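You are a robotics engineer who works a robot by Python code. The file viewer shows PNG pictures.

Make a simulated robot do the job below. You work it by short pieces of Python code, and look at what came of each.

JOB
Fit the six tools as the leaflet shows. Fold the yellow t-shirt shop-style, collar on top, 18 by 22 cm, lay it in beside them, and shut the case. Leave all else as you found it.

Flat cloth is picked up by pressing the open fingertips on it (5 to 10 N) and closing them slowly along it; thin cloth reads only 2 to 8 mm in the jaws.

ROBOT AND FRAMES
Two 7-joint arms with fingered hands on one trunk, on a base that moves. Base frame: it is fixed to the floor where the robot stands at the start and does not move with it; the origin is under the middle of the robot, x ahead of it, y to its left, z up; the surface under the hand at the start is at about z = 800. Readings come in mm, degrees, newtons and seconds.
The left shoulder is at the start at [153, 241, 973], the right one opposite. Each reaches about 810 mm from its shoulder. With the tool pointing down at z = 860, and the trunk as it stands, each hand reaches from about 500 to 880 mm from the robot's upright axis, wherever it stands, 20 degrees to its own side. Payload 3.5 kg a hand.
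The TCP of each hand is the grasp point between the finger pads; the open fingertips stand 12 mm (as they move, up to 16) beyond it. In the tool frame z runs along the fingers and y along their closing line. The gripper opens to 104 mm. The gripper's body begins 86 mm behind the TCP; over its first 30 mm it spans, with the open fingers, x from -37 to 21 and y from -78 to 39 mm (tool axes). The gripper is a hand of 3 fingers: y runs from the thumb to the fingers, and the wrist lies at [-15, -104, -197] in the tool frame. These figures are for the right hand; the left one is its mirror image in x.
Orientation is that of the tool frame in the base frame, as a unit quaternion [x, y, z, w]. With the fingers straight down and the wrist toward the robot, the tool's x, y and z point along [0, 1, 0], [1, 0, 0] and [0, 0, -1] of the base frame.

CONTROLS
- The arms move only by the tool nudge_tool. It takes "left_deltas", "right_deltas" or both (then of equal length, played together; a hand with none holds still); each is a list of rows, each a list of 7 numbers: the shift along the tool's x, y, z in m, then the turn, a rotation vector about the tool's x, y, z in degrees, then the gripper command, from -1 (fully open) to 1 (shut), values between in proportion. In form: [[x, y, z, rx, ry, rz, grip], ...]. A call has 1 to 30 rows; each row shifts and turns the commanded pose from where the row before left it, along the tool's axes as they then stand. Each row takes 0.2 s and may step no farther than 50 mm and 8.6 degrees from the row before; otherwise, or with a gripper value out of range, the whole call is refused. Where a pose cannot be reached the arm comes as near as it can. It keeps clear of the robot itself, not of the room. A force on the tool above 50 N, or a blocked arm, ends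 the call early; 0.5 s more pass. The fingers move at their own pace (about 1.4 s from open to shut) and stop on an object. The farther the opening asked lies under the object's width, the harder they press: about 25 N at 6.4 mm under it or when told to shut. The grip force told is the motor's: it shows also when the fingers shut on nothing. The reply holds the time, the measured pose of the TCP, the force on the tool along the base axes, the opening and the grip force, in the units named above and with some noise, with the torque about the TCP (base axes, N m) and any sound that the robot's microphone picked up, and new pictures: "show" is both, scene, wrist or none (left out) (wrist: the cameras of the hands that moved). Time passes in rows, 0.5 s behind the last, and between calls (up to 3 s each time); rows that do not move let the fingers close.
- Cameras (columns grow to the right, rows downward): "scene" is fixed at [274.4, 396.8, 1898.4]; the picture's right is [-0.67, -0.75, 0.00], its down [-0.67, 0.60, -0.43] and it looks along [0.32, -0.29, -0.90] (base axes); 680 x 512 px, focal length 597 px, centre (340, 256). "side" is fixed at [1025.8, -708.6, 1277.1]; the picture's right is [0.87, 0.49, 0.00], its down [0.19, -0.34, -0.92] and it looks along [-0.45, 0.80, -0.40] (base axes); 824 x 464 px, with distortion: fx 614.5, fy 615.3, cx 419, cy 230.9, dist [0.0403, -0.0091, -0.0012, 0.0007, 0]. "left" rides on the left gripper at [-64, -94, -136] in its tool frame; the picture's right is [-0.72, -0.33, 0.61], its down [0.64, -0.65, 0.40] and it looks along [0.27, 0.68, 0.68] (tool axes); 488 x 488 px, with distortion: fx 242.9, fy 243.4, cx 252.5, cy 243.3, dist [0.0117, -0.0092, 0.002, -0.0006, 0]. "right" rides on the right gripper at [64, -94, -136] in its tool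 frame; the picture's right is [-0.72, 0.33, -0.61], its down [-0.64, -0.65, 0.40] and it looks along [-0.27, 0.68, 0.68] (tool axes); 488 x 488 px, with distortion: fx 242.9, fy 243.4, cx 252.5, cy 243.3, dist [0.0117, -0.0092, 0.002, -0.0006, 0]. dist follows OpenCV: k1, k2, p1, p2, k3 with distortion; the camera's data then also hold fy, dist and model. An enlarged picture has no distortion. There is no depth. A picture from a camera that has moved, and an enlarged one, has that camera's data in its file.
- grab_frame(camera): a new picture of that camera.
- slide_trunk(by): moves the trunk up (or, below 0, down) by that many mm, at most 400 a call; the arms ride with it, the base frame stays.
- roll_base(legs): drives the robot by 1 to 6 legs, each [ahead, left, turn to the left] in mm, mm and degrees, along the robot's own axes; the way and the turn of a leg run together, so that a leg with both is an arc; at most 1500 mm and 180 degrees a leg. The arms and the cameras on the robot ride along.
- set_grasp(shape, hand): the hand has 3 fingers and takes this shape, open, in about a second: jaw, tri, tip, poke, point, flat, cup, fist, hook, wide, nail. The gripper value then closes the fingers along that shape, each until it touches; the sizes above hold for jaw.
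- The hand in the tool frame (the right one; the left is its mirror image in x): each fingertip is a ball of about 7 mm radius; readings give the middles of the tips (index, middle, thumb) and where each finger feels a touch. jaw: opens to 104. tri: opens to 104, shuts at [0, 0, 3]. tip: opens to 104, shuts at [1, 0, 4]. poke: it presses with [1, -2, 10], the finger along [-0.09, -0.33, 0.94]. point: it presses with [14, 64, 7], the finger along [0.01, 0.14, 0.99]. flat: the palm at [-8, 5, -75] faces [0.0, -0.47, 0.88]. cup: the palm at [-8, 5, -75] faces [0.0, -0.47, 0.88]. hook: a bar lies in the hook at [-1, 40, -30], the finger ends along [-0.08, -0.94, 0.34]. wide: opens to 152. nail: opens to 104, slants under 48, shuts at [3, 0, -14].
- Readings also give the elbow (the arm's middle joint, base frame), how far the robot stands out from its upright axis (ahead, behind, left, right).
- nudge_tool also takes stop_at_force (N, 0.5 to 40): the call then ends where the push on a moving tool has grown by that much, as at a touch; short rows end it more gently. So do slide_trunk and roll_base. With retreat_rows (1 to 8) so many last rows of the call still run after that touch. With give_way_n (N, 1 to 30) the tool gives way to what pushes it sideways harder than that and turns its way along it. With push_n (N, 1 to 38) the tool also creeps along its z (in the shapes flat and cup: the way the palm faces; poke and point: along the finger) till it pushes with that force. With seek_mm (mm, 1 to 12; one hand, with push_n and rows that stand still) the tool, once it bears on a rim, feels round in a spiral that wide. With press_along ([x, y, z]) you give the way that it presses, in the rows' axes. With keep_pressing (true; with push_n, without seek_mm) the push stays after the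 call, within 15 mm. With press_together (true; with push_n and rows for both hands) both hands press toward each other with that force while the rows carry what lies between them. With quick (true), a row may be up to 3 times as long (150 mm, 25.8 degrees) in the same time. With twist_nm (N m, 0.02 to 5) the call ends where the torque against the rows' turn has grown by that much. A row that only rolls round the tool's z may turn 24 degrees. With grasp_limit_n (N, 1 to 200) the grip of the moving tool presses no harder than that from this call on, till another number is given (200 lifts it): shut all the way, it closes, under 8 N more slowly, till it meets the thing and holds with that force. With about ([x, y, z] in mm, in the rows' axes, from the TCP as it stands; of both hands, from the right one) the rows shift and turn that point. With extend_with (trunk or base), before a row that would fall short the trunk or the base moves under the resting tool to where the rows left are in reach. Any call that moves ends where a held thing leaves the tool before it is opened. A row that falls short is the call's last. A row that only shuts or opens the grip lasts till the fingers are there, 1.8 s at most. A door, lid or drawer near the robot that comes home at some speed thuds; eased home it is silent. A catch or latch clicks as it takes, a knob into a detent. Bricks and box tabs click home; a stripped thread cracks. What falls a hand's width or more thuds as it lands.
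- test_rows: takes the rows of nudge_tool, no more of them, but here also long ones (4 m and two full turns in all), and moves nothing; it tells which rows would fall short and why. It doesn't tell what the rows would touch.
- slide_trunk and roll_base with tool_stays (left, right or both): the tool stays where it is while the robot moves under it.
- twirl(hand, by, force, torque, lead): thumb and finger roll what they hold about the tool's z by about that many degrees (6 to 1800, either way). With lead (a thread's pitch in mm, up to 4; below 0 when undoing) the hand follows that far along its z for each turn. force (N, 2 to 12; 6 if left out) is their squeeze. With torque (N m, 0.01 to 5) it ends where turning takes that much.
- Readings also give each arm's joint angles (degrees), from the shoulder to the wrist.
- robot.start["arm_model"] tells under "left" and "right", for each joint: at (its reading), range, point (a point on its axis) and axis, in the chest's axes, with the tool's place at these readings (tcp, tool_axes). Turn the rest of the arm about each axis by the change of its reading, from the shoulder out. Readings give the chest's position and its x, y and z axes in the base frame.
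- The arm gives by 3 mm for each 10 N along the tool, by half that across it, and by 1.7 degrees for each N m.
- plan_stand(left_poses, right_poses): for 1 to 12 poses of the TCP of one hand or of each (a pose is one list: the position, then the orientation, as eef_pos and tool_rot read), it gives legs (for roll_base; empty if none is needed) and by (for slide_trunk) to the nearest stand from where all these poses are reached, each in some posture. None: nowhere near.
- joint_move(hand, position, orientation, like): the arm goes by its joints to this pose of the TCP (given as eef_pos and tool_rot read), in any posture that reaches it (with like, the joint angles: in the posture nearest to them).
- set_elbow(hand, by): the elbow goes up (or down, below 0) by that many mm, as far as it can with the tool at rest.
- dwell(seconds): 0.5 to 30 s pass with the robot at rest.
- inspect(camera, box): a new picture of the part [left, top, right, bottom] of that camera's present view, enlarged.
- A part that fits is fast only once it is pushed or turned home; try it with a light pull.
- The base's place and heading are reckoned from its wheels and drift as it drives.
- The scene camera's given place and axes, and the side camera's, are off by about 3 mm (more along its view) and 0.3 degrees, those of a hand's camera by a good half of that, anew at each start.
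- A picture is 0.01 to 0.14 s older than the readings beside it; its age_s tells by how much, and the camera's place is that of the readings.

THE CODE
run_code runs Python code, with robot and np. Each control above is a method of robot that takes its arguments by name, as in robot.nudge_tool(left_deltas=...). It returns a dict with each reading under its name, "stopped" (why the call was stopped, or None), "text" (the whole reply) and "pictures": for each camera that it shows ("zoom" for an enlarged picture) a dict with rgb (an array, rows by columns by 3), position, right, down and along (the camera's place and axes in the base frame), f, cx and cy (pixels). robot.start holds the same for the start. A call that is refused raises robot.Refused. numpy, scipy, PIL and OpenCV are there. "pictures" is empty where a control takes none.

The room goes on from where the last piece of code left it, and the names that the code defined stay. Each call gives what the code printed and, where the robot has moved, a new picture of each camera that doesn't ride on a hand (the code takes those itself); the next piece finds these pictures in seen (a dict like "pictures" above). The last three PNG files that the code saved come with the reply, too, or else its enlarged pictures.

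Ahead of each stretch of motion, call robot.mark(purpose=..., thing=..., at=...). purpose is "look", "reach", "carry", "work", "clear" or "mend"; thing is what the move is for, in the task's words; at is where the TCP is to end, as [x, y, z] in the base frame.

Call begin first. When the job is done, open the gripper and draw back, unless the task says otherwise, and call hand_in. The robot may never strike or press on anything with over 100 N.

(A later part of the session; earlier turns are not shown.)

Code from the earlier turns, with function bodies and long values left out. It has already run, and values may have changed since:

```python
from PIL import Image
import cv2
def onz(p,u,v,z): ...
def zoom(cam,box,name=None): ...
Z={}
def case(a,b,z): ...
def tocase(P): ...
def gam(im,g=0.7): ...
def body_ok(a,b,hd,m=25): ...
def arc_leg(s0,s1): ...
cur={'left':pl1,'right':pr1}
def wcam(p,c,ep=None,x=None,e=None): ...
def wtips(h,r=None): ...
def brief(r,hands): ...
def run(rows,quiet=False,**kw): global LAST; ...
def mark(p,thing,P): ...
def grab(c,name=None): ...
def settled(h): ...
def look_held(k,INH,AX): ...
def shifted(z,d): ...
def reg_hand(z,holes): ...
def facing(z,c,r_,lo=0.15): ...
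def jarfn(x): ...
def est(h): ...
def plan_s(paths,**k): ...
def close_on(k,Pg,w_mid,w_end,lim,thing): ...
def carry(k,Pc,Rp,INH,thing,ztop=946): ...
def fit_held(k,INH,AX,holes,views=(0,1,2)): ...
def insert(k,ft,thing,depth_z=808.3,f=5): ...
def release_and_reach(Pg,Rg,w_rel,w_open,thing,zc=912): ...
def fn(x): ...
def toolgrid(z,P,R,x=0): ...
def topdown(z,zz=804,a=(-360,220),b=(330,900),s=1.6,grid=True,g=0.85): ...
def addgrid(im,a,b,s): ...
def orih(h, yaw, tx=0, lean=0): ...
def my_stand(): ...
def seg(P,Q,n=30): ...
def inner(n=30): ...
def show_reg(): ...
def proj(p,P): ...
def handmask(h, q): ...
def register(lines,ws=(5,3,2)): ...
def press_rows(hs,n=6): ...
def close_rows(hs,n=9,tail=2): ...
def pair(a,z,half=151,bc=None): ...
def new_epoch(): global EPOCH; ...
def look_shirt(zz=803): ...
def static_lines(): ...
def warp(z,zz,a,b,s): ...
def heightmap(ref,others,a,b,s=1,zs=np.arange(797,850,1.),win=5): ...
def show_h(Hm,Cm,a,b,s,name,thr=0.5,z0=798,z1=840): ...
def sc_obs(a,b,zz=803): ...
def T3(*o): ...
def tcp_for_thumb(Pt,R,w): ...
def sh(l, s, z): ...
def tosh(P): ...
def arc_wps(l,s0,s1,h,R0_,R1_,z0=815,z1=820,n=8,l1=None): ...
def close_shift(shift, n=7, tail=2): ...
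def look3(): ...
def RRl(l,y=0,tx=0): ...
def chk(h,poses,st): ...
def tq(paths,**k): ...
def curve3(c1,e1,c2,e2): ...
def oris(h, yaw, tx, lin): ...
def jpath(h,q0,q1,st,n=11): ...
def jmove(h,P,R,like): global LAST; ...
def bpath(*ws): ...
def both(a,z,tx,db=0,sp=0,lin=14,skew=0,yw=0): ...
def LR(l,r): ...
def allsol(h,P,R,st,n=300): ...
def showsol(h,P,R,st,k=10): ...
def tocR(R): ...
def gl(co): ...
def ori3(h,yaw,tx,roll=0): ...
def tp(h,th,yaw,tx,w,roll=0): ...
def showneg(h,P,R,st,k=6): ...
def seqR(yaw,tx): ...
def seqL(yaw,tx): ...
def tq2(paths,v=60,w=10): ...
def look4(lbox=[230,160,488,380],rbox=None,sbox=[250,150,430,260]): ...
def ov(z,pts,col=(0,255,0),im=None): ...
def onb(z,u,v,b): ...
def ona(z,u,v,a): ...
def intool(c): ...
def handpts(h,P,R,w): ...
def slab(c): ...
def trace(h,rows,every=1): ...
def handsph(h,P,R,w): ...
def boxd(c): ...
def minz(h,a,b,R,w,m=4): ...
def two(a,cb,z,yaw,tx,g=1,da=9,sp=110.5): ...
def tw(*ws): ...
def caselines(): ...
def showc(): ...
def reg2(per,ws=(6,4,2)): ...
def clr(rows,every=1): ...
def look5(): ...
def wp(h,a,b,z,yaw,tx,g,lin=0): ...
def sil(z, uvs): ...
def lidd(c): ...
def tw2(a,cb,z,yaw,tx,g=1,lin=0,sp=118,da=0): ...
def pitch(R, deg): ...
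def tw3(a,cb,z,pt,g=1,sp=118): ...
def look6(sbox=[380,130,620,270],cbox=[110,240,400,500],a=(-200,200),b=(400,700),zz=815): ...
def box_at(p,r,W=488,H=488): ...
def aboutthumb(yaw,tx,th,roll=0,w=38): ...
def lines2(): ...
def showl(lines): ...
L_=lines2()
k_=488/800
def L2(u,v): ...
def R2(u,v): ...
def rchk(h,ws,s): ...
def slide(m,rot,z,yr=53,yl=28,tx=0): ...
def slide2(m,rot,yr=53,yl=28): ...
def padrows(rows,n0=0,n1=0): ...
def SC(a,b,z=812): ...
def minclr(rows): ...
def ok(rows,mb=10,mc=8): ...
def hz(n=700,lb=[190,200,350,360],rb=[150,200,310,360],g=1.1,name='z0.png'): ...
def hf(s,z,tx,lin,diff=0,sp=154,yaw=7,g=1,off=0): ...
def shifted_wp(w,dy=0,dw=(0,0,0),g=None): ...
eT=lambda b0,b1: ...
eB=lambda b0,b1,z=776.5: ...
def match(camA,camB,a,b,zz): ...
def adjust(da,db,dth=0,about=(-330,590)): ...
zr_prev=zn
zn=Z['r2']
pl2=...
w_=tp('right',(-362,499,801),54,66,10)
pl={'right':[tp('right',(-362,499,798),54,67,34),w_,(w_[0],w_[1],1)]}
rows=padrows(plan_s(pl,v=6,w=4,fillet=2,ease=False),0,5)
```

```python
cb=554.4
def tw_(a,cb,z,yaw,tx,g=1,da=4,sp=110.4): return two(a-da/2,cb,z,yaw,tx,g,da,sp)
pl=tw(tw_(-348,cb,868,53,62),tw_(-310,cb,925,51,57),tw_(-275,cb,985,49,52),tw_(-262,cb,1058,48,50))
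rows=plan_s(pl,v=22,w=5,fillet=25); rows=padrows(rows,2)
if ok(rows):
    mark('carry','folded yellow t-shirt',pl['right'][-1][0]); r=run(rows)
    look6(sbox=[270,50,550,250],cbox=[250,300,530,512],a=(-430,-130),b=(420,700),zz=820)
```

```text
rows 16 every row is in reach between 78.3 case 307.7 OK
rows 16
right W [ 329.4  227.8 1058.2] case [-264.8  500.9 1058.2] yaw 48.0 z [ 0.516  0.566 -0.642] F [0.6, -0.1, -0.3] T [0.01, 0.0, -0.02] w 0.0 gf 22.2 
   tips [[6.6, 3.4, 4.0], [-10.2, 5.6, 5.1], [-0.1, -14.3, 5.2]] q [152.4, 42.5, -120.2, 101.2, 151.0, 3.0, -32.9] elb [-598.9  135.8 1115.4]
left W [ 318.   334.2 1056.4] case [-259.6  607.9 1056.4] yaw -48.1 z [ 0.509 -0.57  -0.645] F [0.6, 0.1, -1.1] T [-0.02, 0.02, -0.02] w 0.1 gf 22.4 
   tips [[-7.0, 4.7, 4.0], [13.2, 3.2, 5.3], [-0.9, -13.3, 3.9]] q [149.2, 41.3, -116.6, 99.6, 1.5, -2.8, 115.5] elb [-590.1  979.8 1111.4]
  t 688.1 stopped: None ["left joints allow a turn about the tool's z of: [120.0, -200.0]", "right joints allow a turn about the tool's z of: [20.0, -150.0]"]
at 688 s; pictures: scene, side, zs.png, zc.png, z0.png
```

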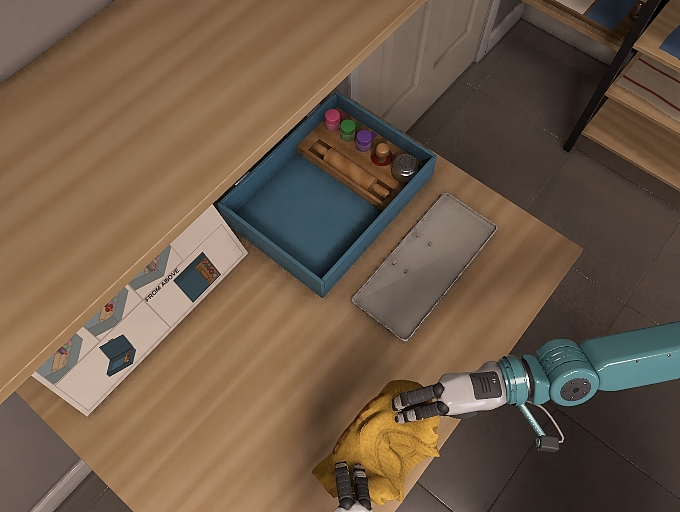

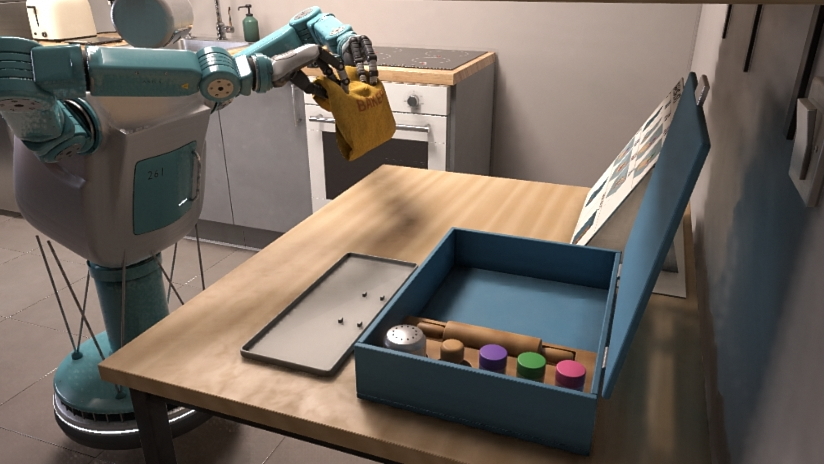

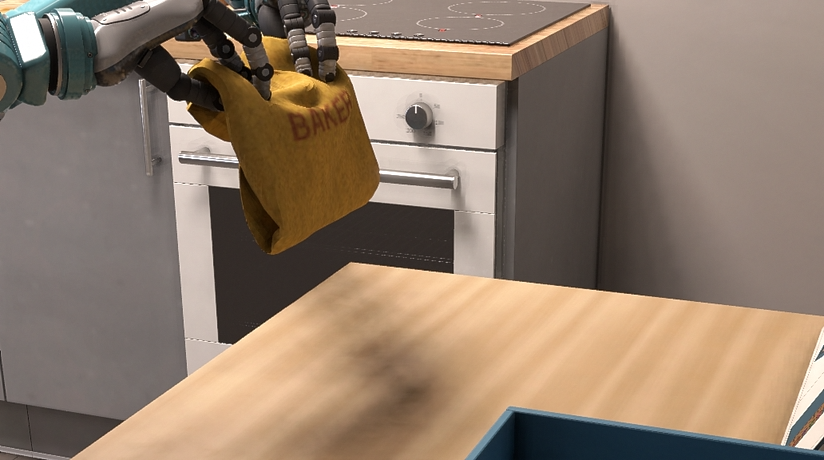

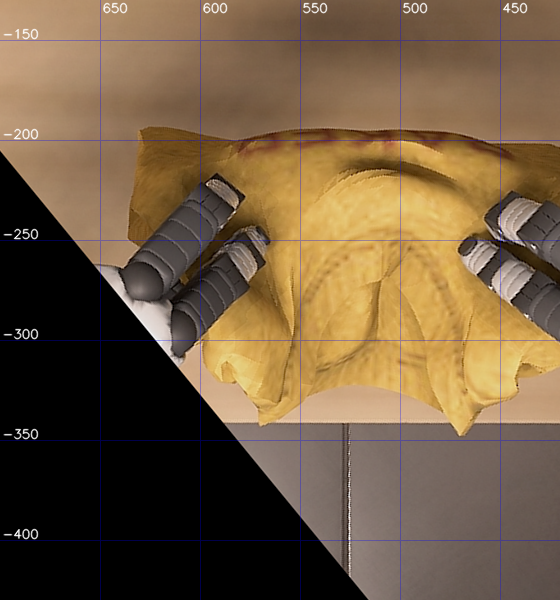

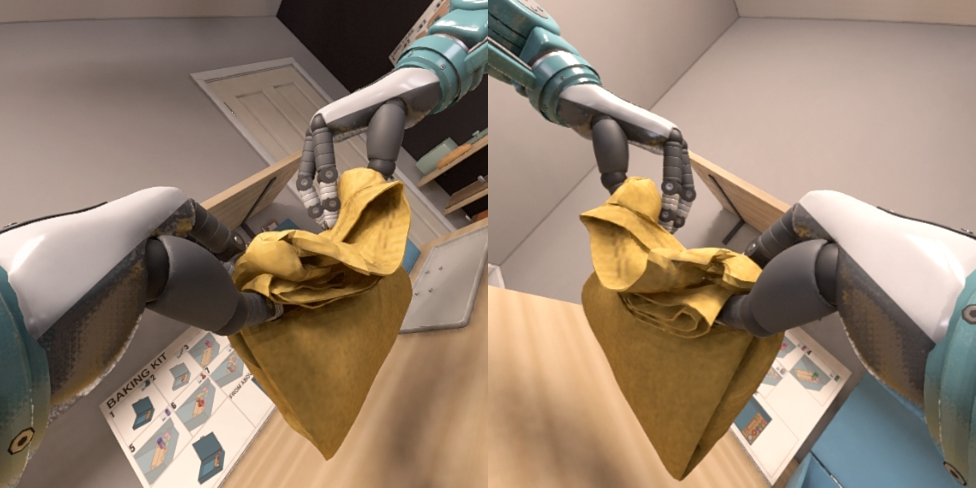

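```python
cr=T3((Z['r'],190,480),(Z['s'],272,254)); cl=T3((Z['l'],328,459),(Z['s'],378,180)); print(cr,cl)
print(T3((Z['r'],190,480),(Z['l'],412,292)),T3((Z['l'],328,459),(Z['r'],95,292)))
print(tocase(est('right')[0]),tocase(est('left')[0]),my_stand())
s0=my_stand()
def landing(da_=0,db_=0,cb=262):
    return tw(*[tw_(a+da_,cb+db_,z,yw,tx) for a,z,yw,tx in [(150,1020,47,47),(190,975,45,44),(200,940,44,43),(166,925,41,39),(135,903,38,34),(111,876,35,29),(99,850,33,25)]])
for sa in (-600,-620,-580):
    pl=landing(s0[0]-sa,s0[1]-245)
    rows=plan_s(pl,v=20,w=6,fillet=8); t=robot.test_rows(**rows); print(sa,len(rows['right_deltas']),t['text'][:600])
```

```text
(array([-229.9,  457.6,  937.3]), [0.2, 0.2]) (array([-223.9,  641.9,  945.3]), [13.5, 13.5])
(array([-238.7,  456.1,  942.9]), [0.7, 0.7]) (array([-249.8,  641.2,  952.1]), [2.4, 2.4])
[-264.4  501.3 1058.5] [-260.3  607.5 1056.2] (np.float64(-945.7), np.float64(561.6), np.float64(-0.11830313650243518))
-600 17 every row is in reach
left fingertips at the last pose, as now bent (base frame): [[315.0, 361.0, 848.0], [322.0, 379.0, 846.0], [302.0, 373.0, 840.0]]
right fingertips at the last pose, as now bent (base frame): [[326.0, 265.0, 846.0], [338.0, 255.0, 846.0], [318.0, 250.0, 839.0]]
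-620 18 every row is in reach
left fingertips at the last pose, as now bent (base frame): [[334.0, 365.0, 848.0], [342.0, 383.0, 847.0], [322.0, 376.0, 840.0]]
right fingertips at the last pose, as now bent (base frame): [[346.0, 269.0, 846.0], [358.0, 259.0, 846.0], [338.0, 254.0, 839.0]]
-580 17 every row is in reach
left fingertips at the last pose, as now bent (base frame): [[295.0, 357.0, 848.0], [302.0, 376.0, 847.0], [282.0, 369.0, 840.0]]
right fingertips at the last pose, as now bent (base frame): [[306.0, 262.0, 846.0], [319.0, 252.0, 846.0], [299.0, 247.0, 839.0]]
at 688 s; pictures: scene, side
```

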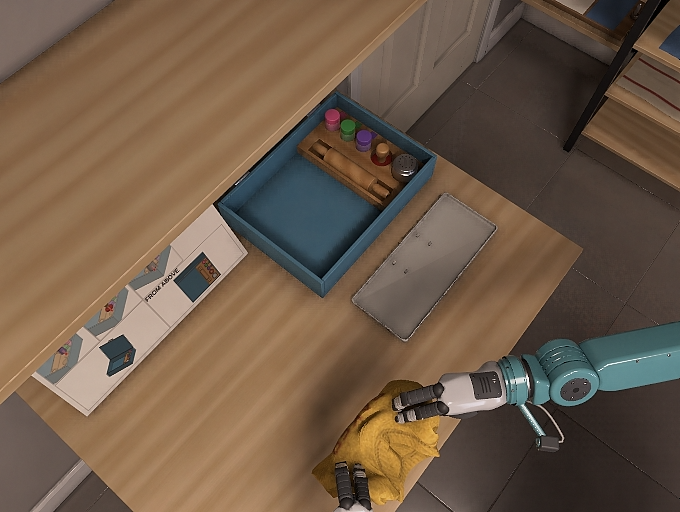

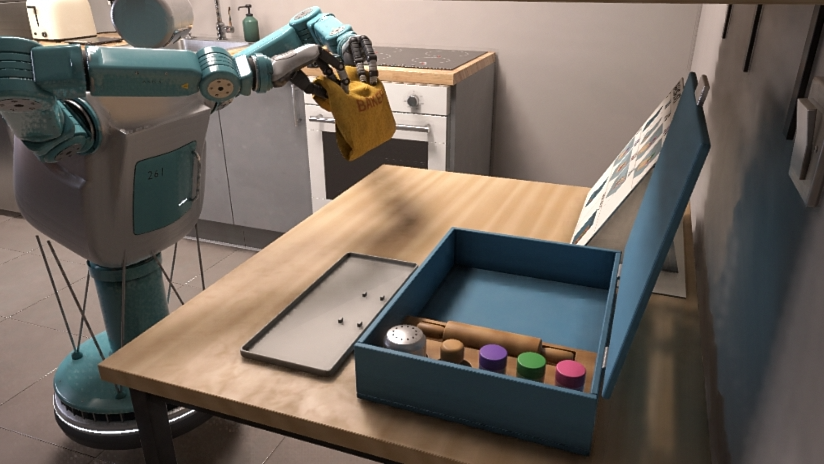

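```python
s0=my_stand(); s1=(-600,262,s0[2]); print(body_ok(*s1)); leg=arc_leg(s0,s1); print(leg)
mark('carry','folded yellow t-shirt',case(82,201,1058))
r=robot.roll_base(legs=[leg]); LAST=r; new_epoch(); brief(r,['right','left'])
grab('left');grab('right'); showl(caselines()+[L_[2],L_[4],L_[5],L_[7]])
```

```text
55.762979018107444
[346.31787050952, -298.88556767724896, 0.0]
right W [ 714.2   -7.8 1056.8] case [  79.3  209.  1056.8] yaw 48.2 z [ 0.512  0.569 -0.643] F [0.2, 0.9, -0.7] T [0.0, 0.06, 0.03] w 0.0 gf 22.1 
   tips [[6.6, 3.4, 4.0], [-10.2, 5.6, 5.1], [-0.1, -14.3, 5.2]] q [152.4, 42.4, -120.3, 101.3, 151.0, 3.2, -32.9] elb [-251.4 -161.9 1117.2]
left W [ 701.9   95.2 1055.4] case [  83.   312.7 1055.4] yaw -47.8 z [ 0.512 -0.57  -0.643] F [0.4, -0.3, -0.8] T [-0.04, -0.01, -0.03] w 0.1 gf 22.1 
   tips [[-7.0, 4.7, 4.0], [13.2, 3.2, 5.3], [-0.9, -13.3, 3.9]] q [149.2, 41.3, -116.6, 99.7, 1.5, -2.9, 115.5] elb [-248.6  684.8 1110.4]
  t 691.3 stopped: None []
at 692 s; pictures: scene, side, c_left.png, c_right.png
```

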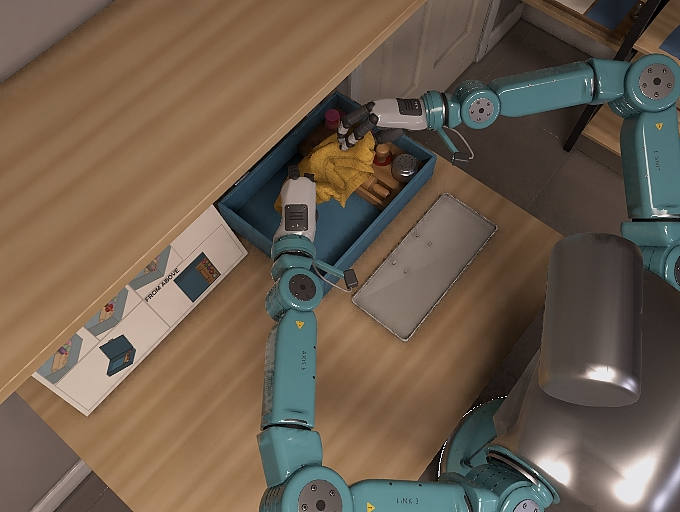

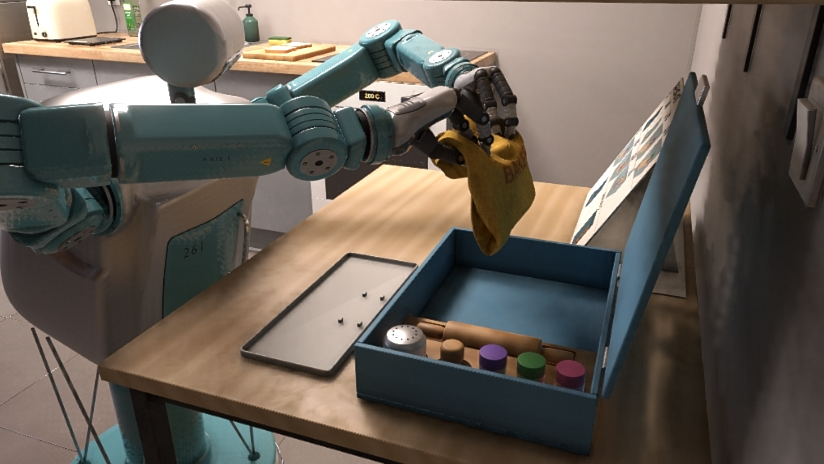

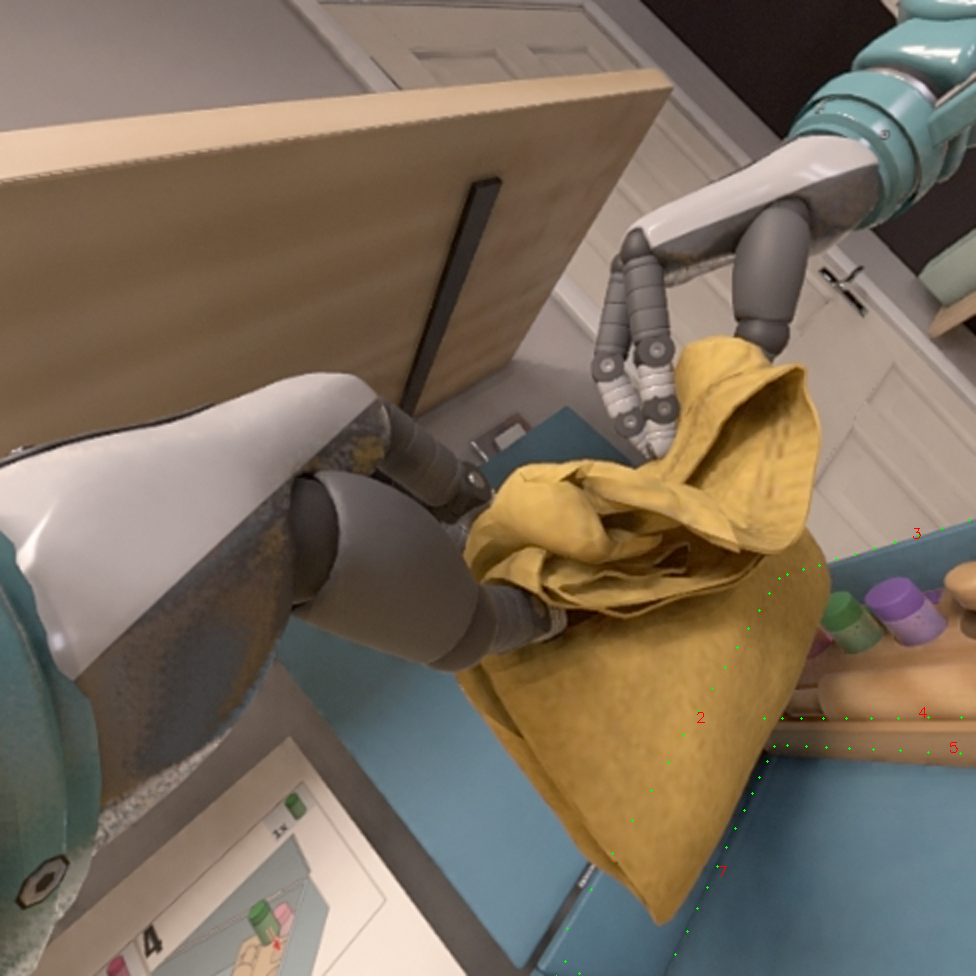

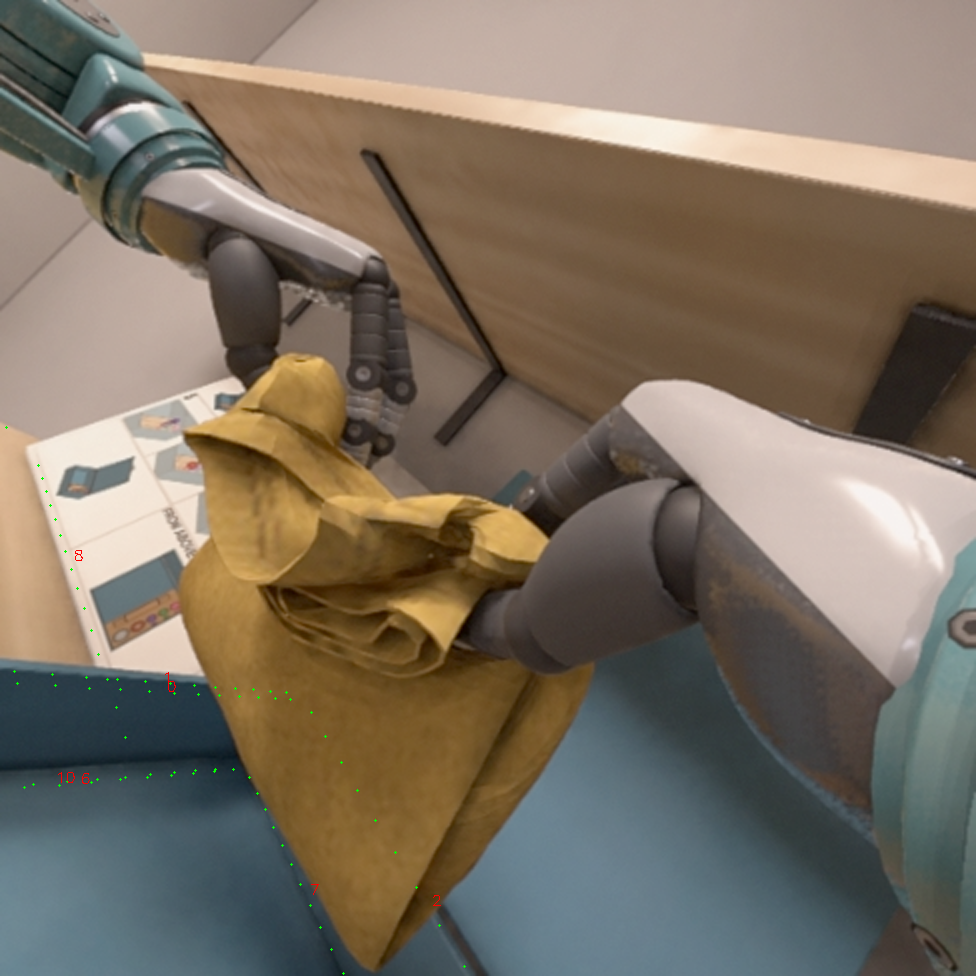

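```python
adjust(0,-10,0,about=(130,260))
CL=caselines()
reg2({'right':[CL[1],CL[6],CL[7],CL[8]],'left':[CL[3],CL[5],CL[7],CL[2]]},ws=(3,2,1.5)); print(my_stand())
showl(CL)
print(tocase(est('right')[0]),tocase(est('left')[0]))
# cross-check with the side camera: predicted fingertip pixels
zs=wcam(zoom('side',[420,50,560,170]),'side'); im=zs['rgb'].copy()
for h in('right','left'):
    for uv in proj(zs,wtips(h)): cv2.circle(im,(int(uv[0]),int(uv[1])),4,(0,255,0),1)
Image.fromarray(im).save('zs.png')
```

```text
[  8.9  -10.63   0.56  -1.28] [-5.986e+02  2.523e+02  5.000e-01]
{('right', 0): 11, ('right', 1): 15, ('right', 2): 0, ('right', 3): 28, ('left', 0): 10, ('left', 1): 1, ('left', 2): 2, ('left', 3): 3}
epoch 16 [10.51 -3.57  0.56 -1.88] change [ 1.6  7.1 -6. ]
(np.float64(-595.9), np.float64(259.0), np.float64(-0.1179489485923142))
[  81.4  198.2 1056.9] [  86.3  303.  1055.2]
at 693 s; pictures: c_left.png, c_right.png, zs.png
```

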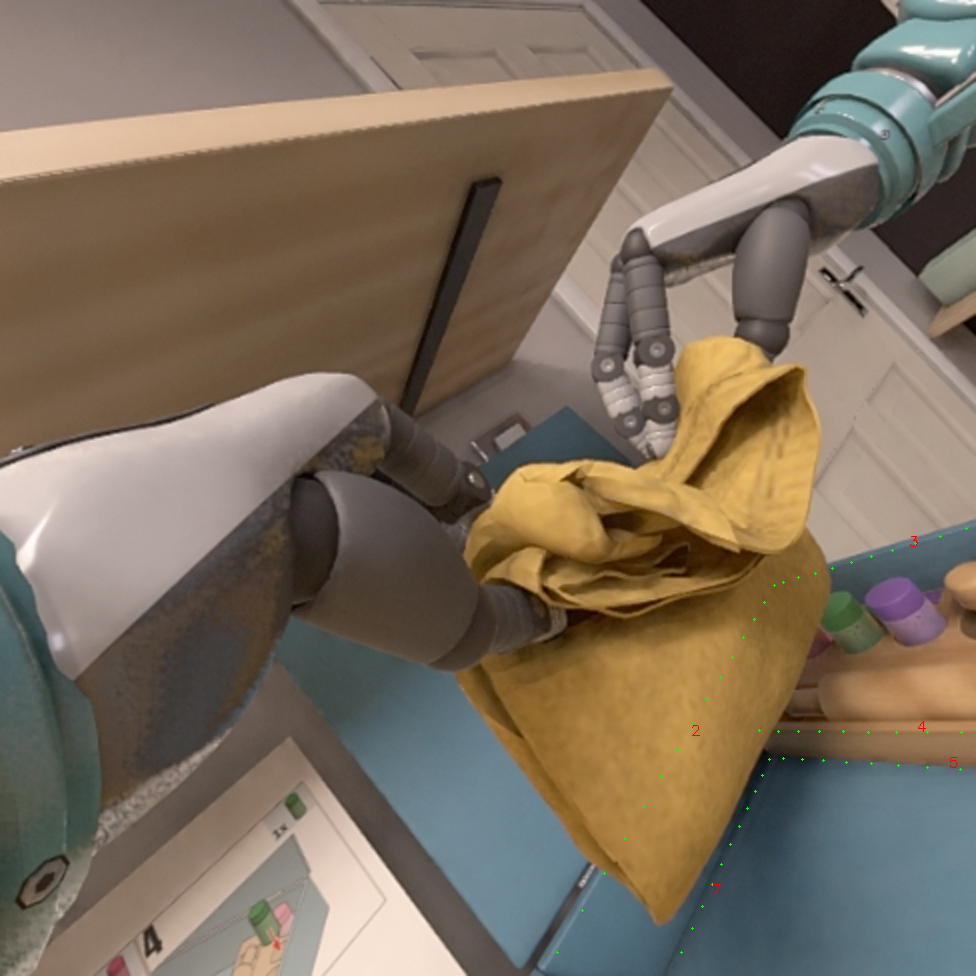

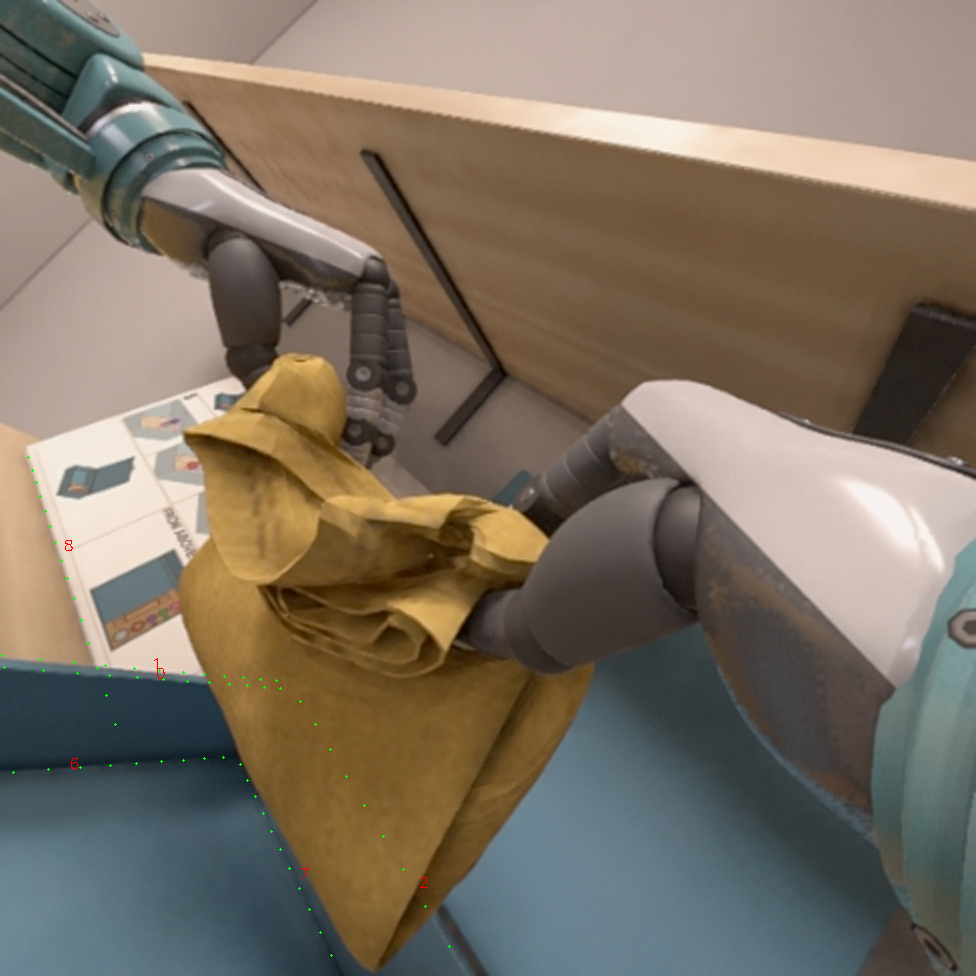

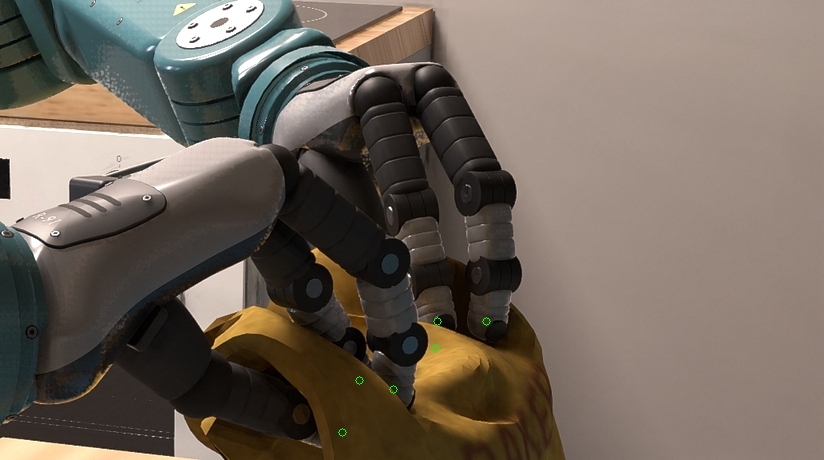

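```python
cb=258
pl=tw(*[tw_(a,cb,z,yw,tx) for a,z,yw,tx in [(150,1025,47,47),(192,978,45,44),(203,938,44,43)]])
rows=plan_s(pl,v=22,w=5,fillet=25)
if ok(rows):
    mark('carry','folded yellow t-shirt',case(100,203,850)); r=run(rows)
    grab('left');grab('right'); Z['l']=wcam(cur['left'],'left'); Z['r']=wcam(cur['right'],'right')
    Image.fromarray(np.hstack([cv2.resize(gam(cur[h]['rgb'],0.7),(800,800),interpolation=cv2.INTER_CUBIC) for h in('left','right')])).save('z0.png')
    Z['s']=wcam(zoom('side',[400,130,680,380],'zs.png'),'side'); Z['sc']=wcam(zoom('scene',[200,80,440,300],'zc.png'),'scene')
```

```text
rows 10 every row is in reach between 73.6 case 58.7 OK
rows 10
right W [835.3   2.  937.3] case [200.5 200.1 937.3] yaw 43.7 z [ 0.491  0.471 -0.733] F [0.9, 1.2, -0.4] T [0.02, 0.0, 0.01] w 0.0 gf 22.0 
   tips [[6.6, 3.4, 4.0], [-10.1, 4.6, 3.4], [-0.1, -14.3, 5.2]] q [123.7, 29.5, -103.7, 70.1, 140.4, -8.2, -38.8] elb [-176.4 -109.  1024.7]
left W [823.4 114.4 938.7] case [206.  313.  938.7] yaw -43.7 z [ 0.49  -0.475 -0.731] F [0.4, -0.6, 0.4] T [-0.07, -0.02, 0.0] w 0.1 gf 21.7 
   tips [[-7.1, 4.5, 3.6], [13.2, 3.2, 5.3], [-0.9, -13.3, 3.9]] q [127.7, 28.3, -111.7, 69.1, -0.2, 7.0, 107.5] elb [-174.8  617.4 1040.9]
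  t 695.9 stopped: None ["left joints allow a turn about the tool's z of: [40.0, -130.0]", "right joints allow a turn about the tool's z of: [30.0, -40.0]"]
at 696 s; pictures: scene, side, z0.png, zs.png, zc.png
```

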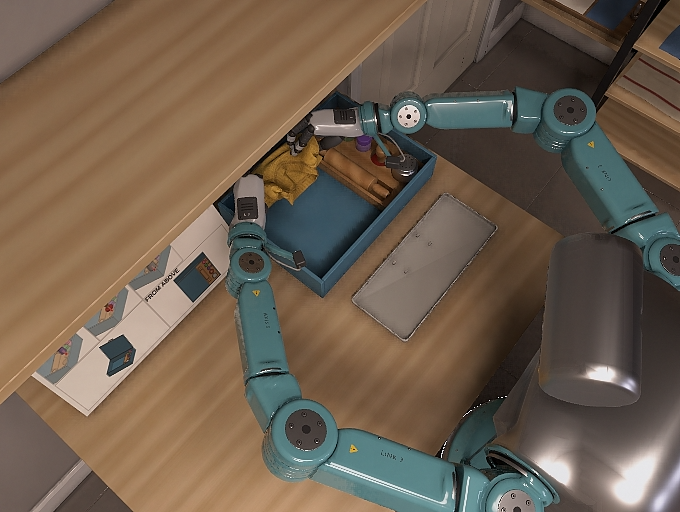

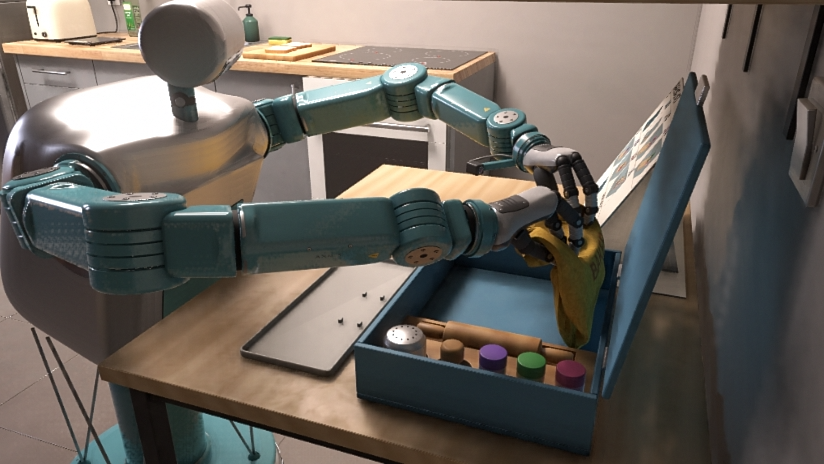

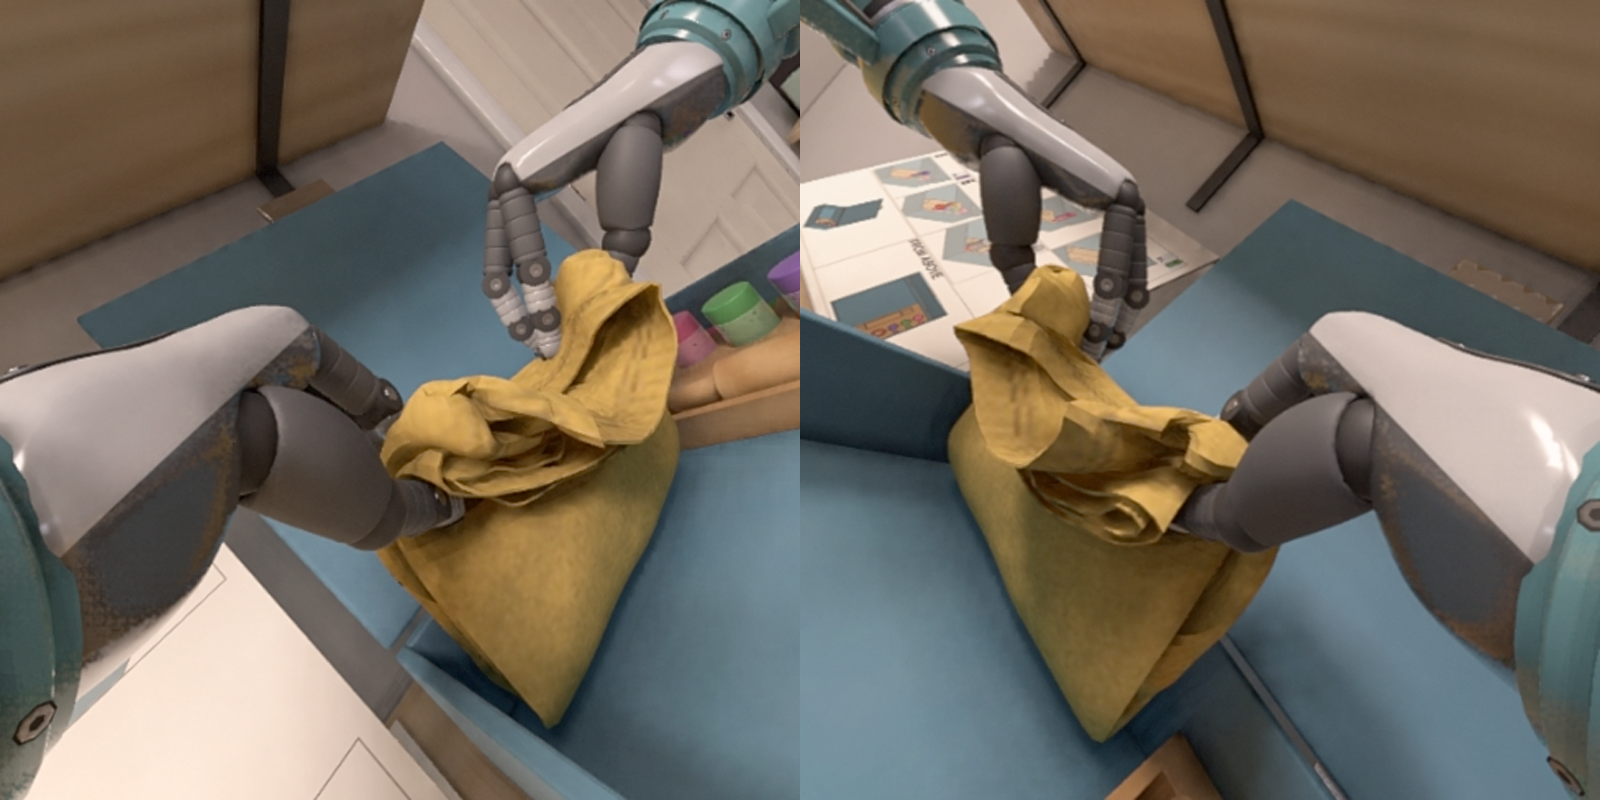

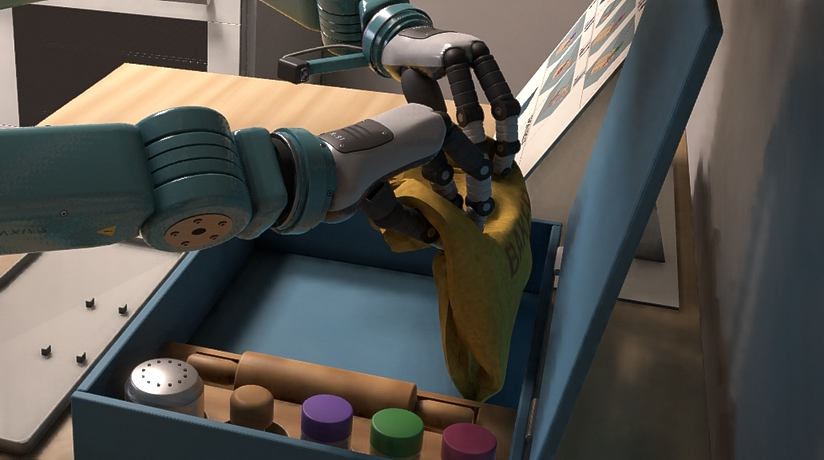

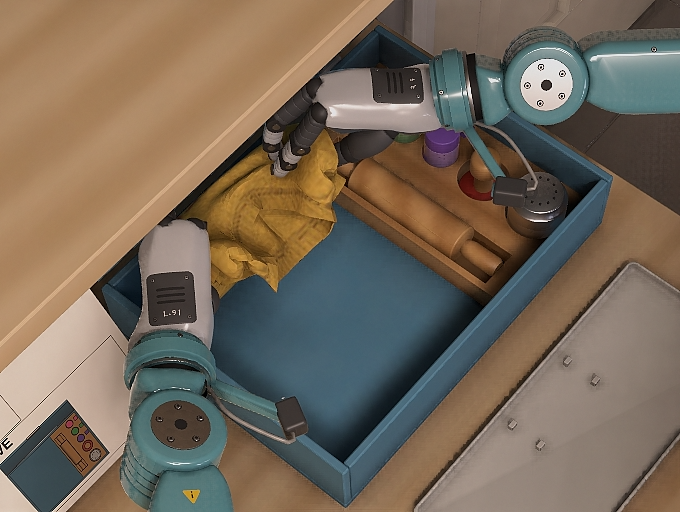

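```python
kk=488/800
print('right corner',T3((Z['r'],300*kk,742*kk),(Z['l'],679*kk,455*kk)),[tocase(onz(Z['r'],300*kk,742*kk,z_)).tolist() for z_ in (808,814,820)])
print('left corner',T3((Z['l'],552*kk,727*kk),(Z['r'],149*kk,455*kk)),[tocase(onz(Z['l'],552*kk,727*kk,z_)).tolist() for z_ in (808,814,820)])
showl(CL)
```

```text
right corner (array([225.8, 160.6, 818.7]), [0.9, 0.9]) [[240.2, 162.5, 808.0], [232.9, 161.5, 814.0], [225.6, 160.5, 820.0]]
left corner (array([214. , 344.8, 825.3]), [0.4, 0.4]) [[234.4, 340.6, 808.0], [227.5, 342.0, 814.0], [220.5, 343.4, 820.0]]
at 696 s; pictures: c_left.png, c_right.png
```

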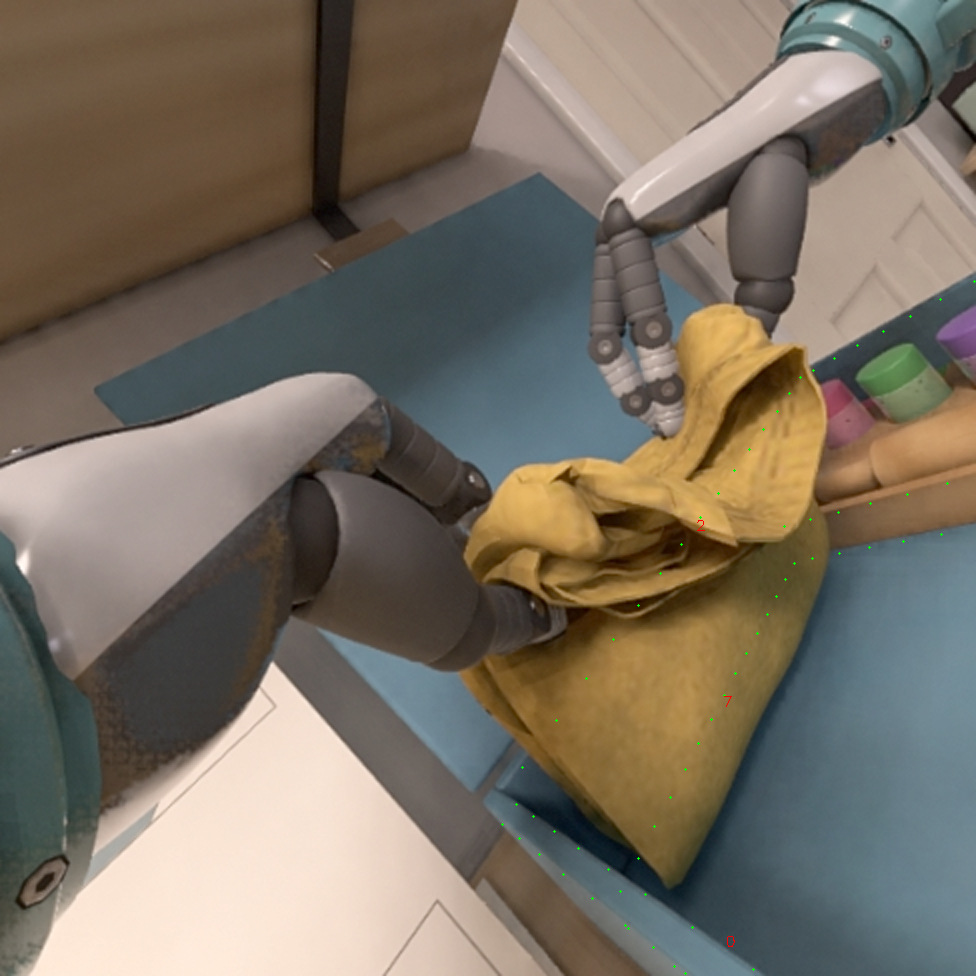

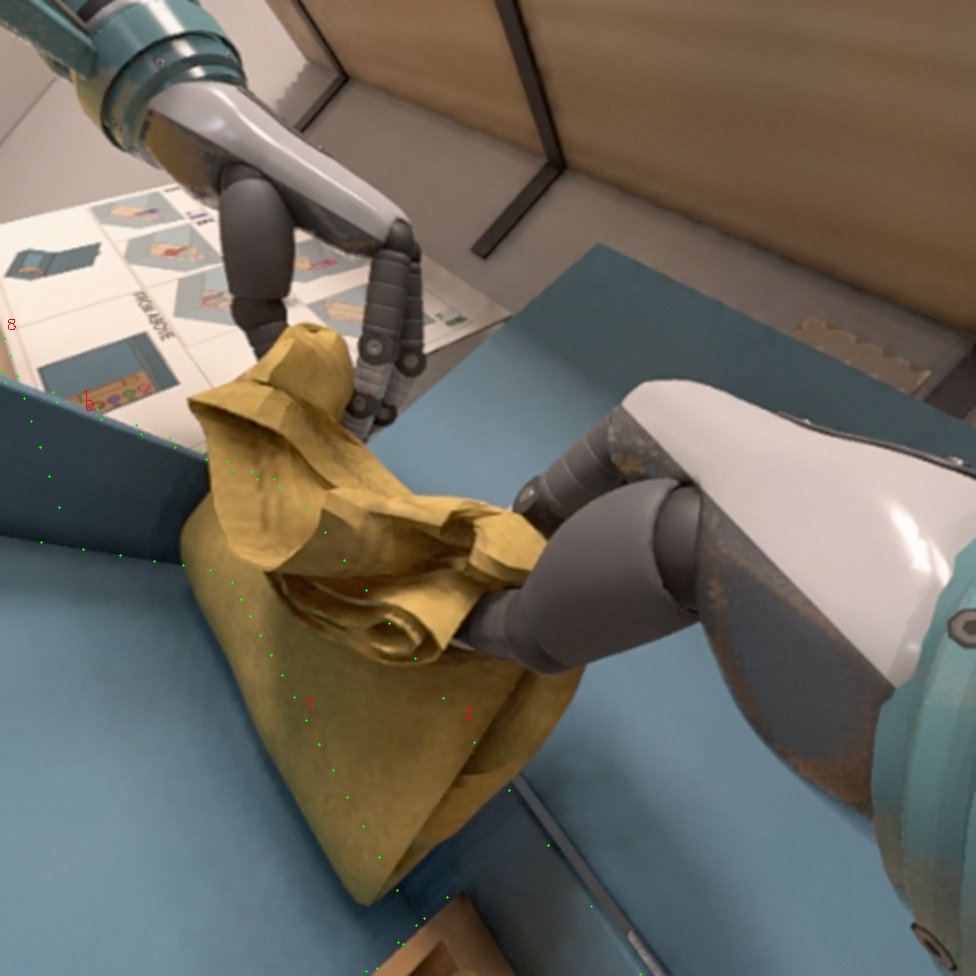

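```python
pl=tw(*[tw_(a,cb,z,yw,tx) for a,z,yw,tx in [(200,930,43,42),(167,921,41,39),(136,902,38,34),(112,876,35,29),(100,851,33,25)]])
rows=plan_s(pl,v=12,w=4,fillet=15); clr(rows,every=2)
if ok(rows):
    mark('carry','folded yellow t-shirt',pl['right'][-1][0]); r=run(rows)
    grab('left');grab('right'); Z['l']=wcam(cur['left'],'left'); Z['r']=wcam(cur['right'],'right')
    Image.fromarray(np.hstack([cv2.resize(gam(cur[h]['rgb'],0.7),(800,800),interpolation=cv2.INTER_CUBIC) for h in('left','right')])).save('z0.png')
    Z['s']=wcam(zoom('side',[380,180,640,380],'zs.png'),'side'); Z['sc']=wcam(zoom('scene',[200,80,440,300]),'scene')
    Image.fromarray(topdown(Z['sc'],828,a=(-20,290),b=(110,400),s=3,g=0.7)).save('zc.png')
```

```text
0 r [199.0, 202.0, 933.0] 67.4 l [203.0, 313.0, 933.0] 54.5 between 74
2 r [179.0, 203.0, 925.0] 72.3 l [183.0, 313.0, 925.0] 48.5 between 71
4 r [158.0, 203.0, 917.0] 70.3 l [162.0, 313.0, 917.0] 42.9 between 68
6 r [139.0, 203.0, 905.0] 62.6 l [143.0, 313.0, 905.0] 35.7 between 65
8 r [123.0, 203.0, 890.0] 53.6 l [127.0, 313.0, 890.0] 26.7 between 62
10 r [109.0, 203.0, 872.0] 43.9 l [113.0, 313.0, 872.0] 17.1 between 60
12 r [100.0, 203.0, 854.0] 29.7 l [104.0, 313.0, 854.0] 9.4 between 58
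13 r [98.0, 203.0, 851.0] 26.9 l [102.0, 313.0, 851.0] 8.8 between 58
rows 14 every row is in reach between 57.5 case 8.8 OK
rows 14
right W [733.4  -9.5 852. ] case [ 98.1 204.5 852. ] yaw 33.1 z [ 0.357  0.228 -0.906] F [0.4, 1.8, -0.2] T [0.06, -0.01, 0.03] w 0.0 gf 21.6 
   tips [[6.6, 3.4, 4.0], [-10.1, 4.6, 3.4], [-0.1, -14.3, 5.2]] q [93.9, 33.7, -64.1, 101.8, 45.6, -54.1, 35.3] elb [-192.3 -124.5  905.4]
left W [719.8  97.6 850.9] case [101.1 312.3 850.9] yaw -33.1 z [ 0.359 -0.229 -0.905] F [1.1, -2.6, 0.6] T [-0.05, -0.04, -0.01] w 0.1 gf 22.3 
   tips [[-7.1, 4.5, 3.6], [13.2, 3.2, 5.3], [-0.1, -13.3, 3.9]] q [148.6, 23.2, -139.8, 101.5, 18.7, -18.2, 114.3] elb [-199.8  601.8 1125.4]
  t 700.7 stopped: None ["left joints allow a turn about the tool's z of: [110.0, -160.0]", "right joints allow a turn about the tool's z of: [170.0, -120.0]"]
at 703 s; pictures: scene, side, z0.png, zs.png, zc.png
```

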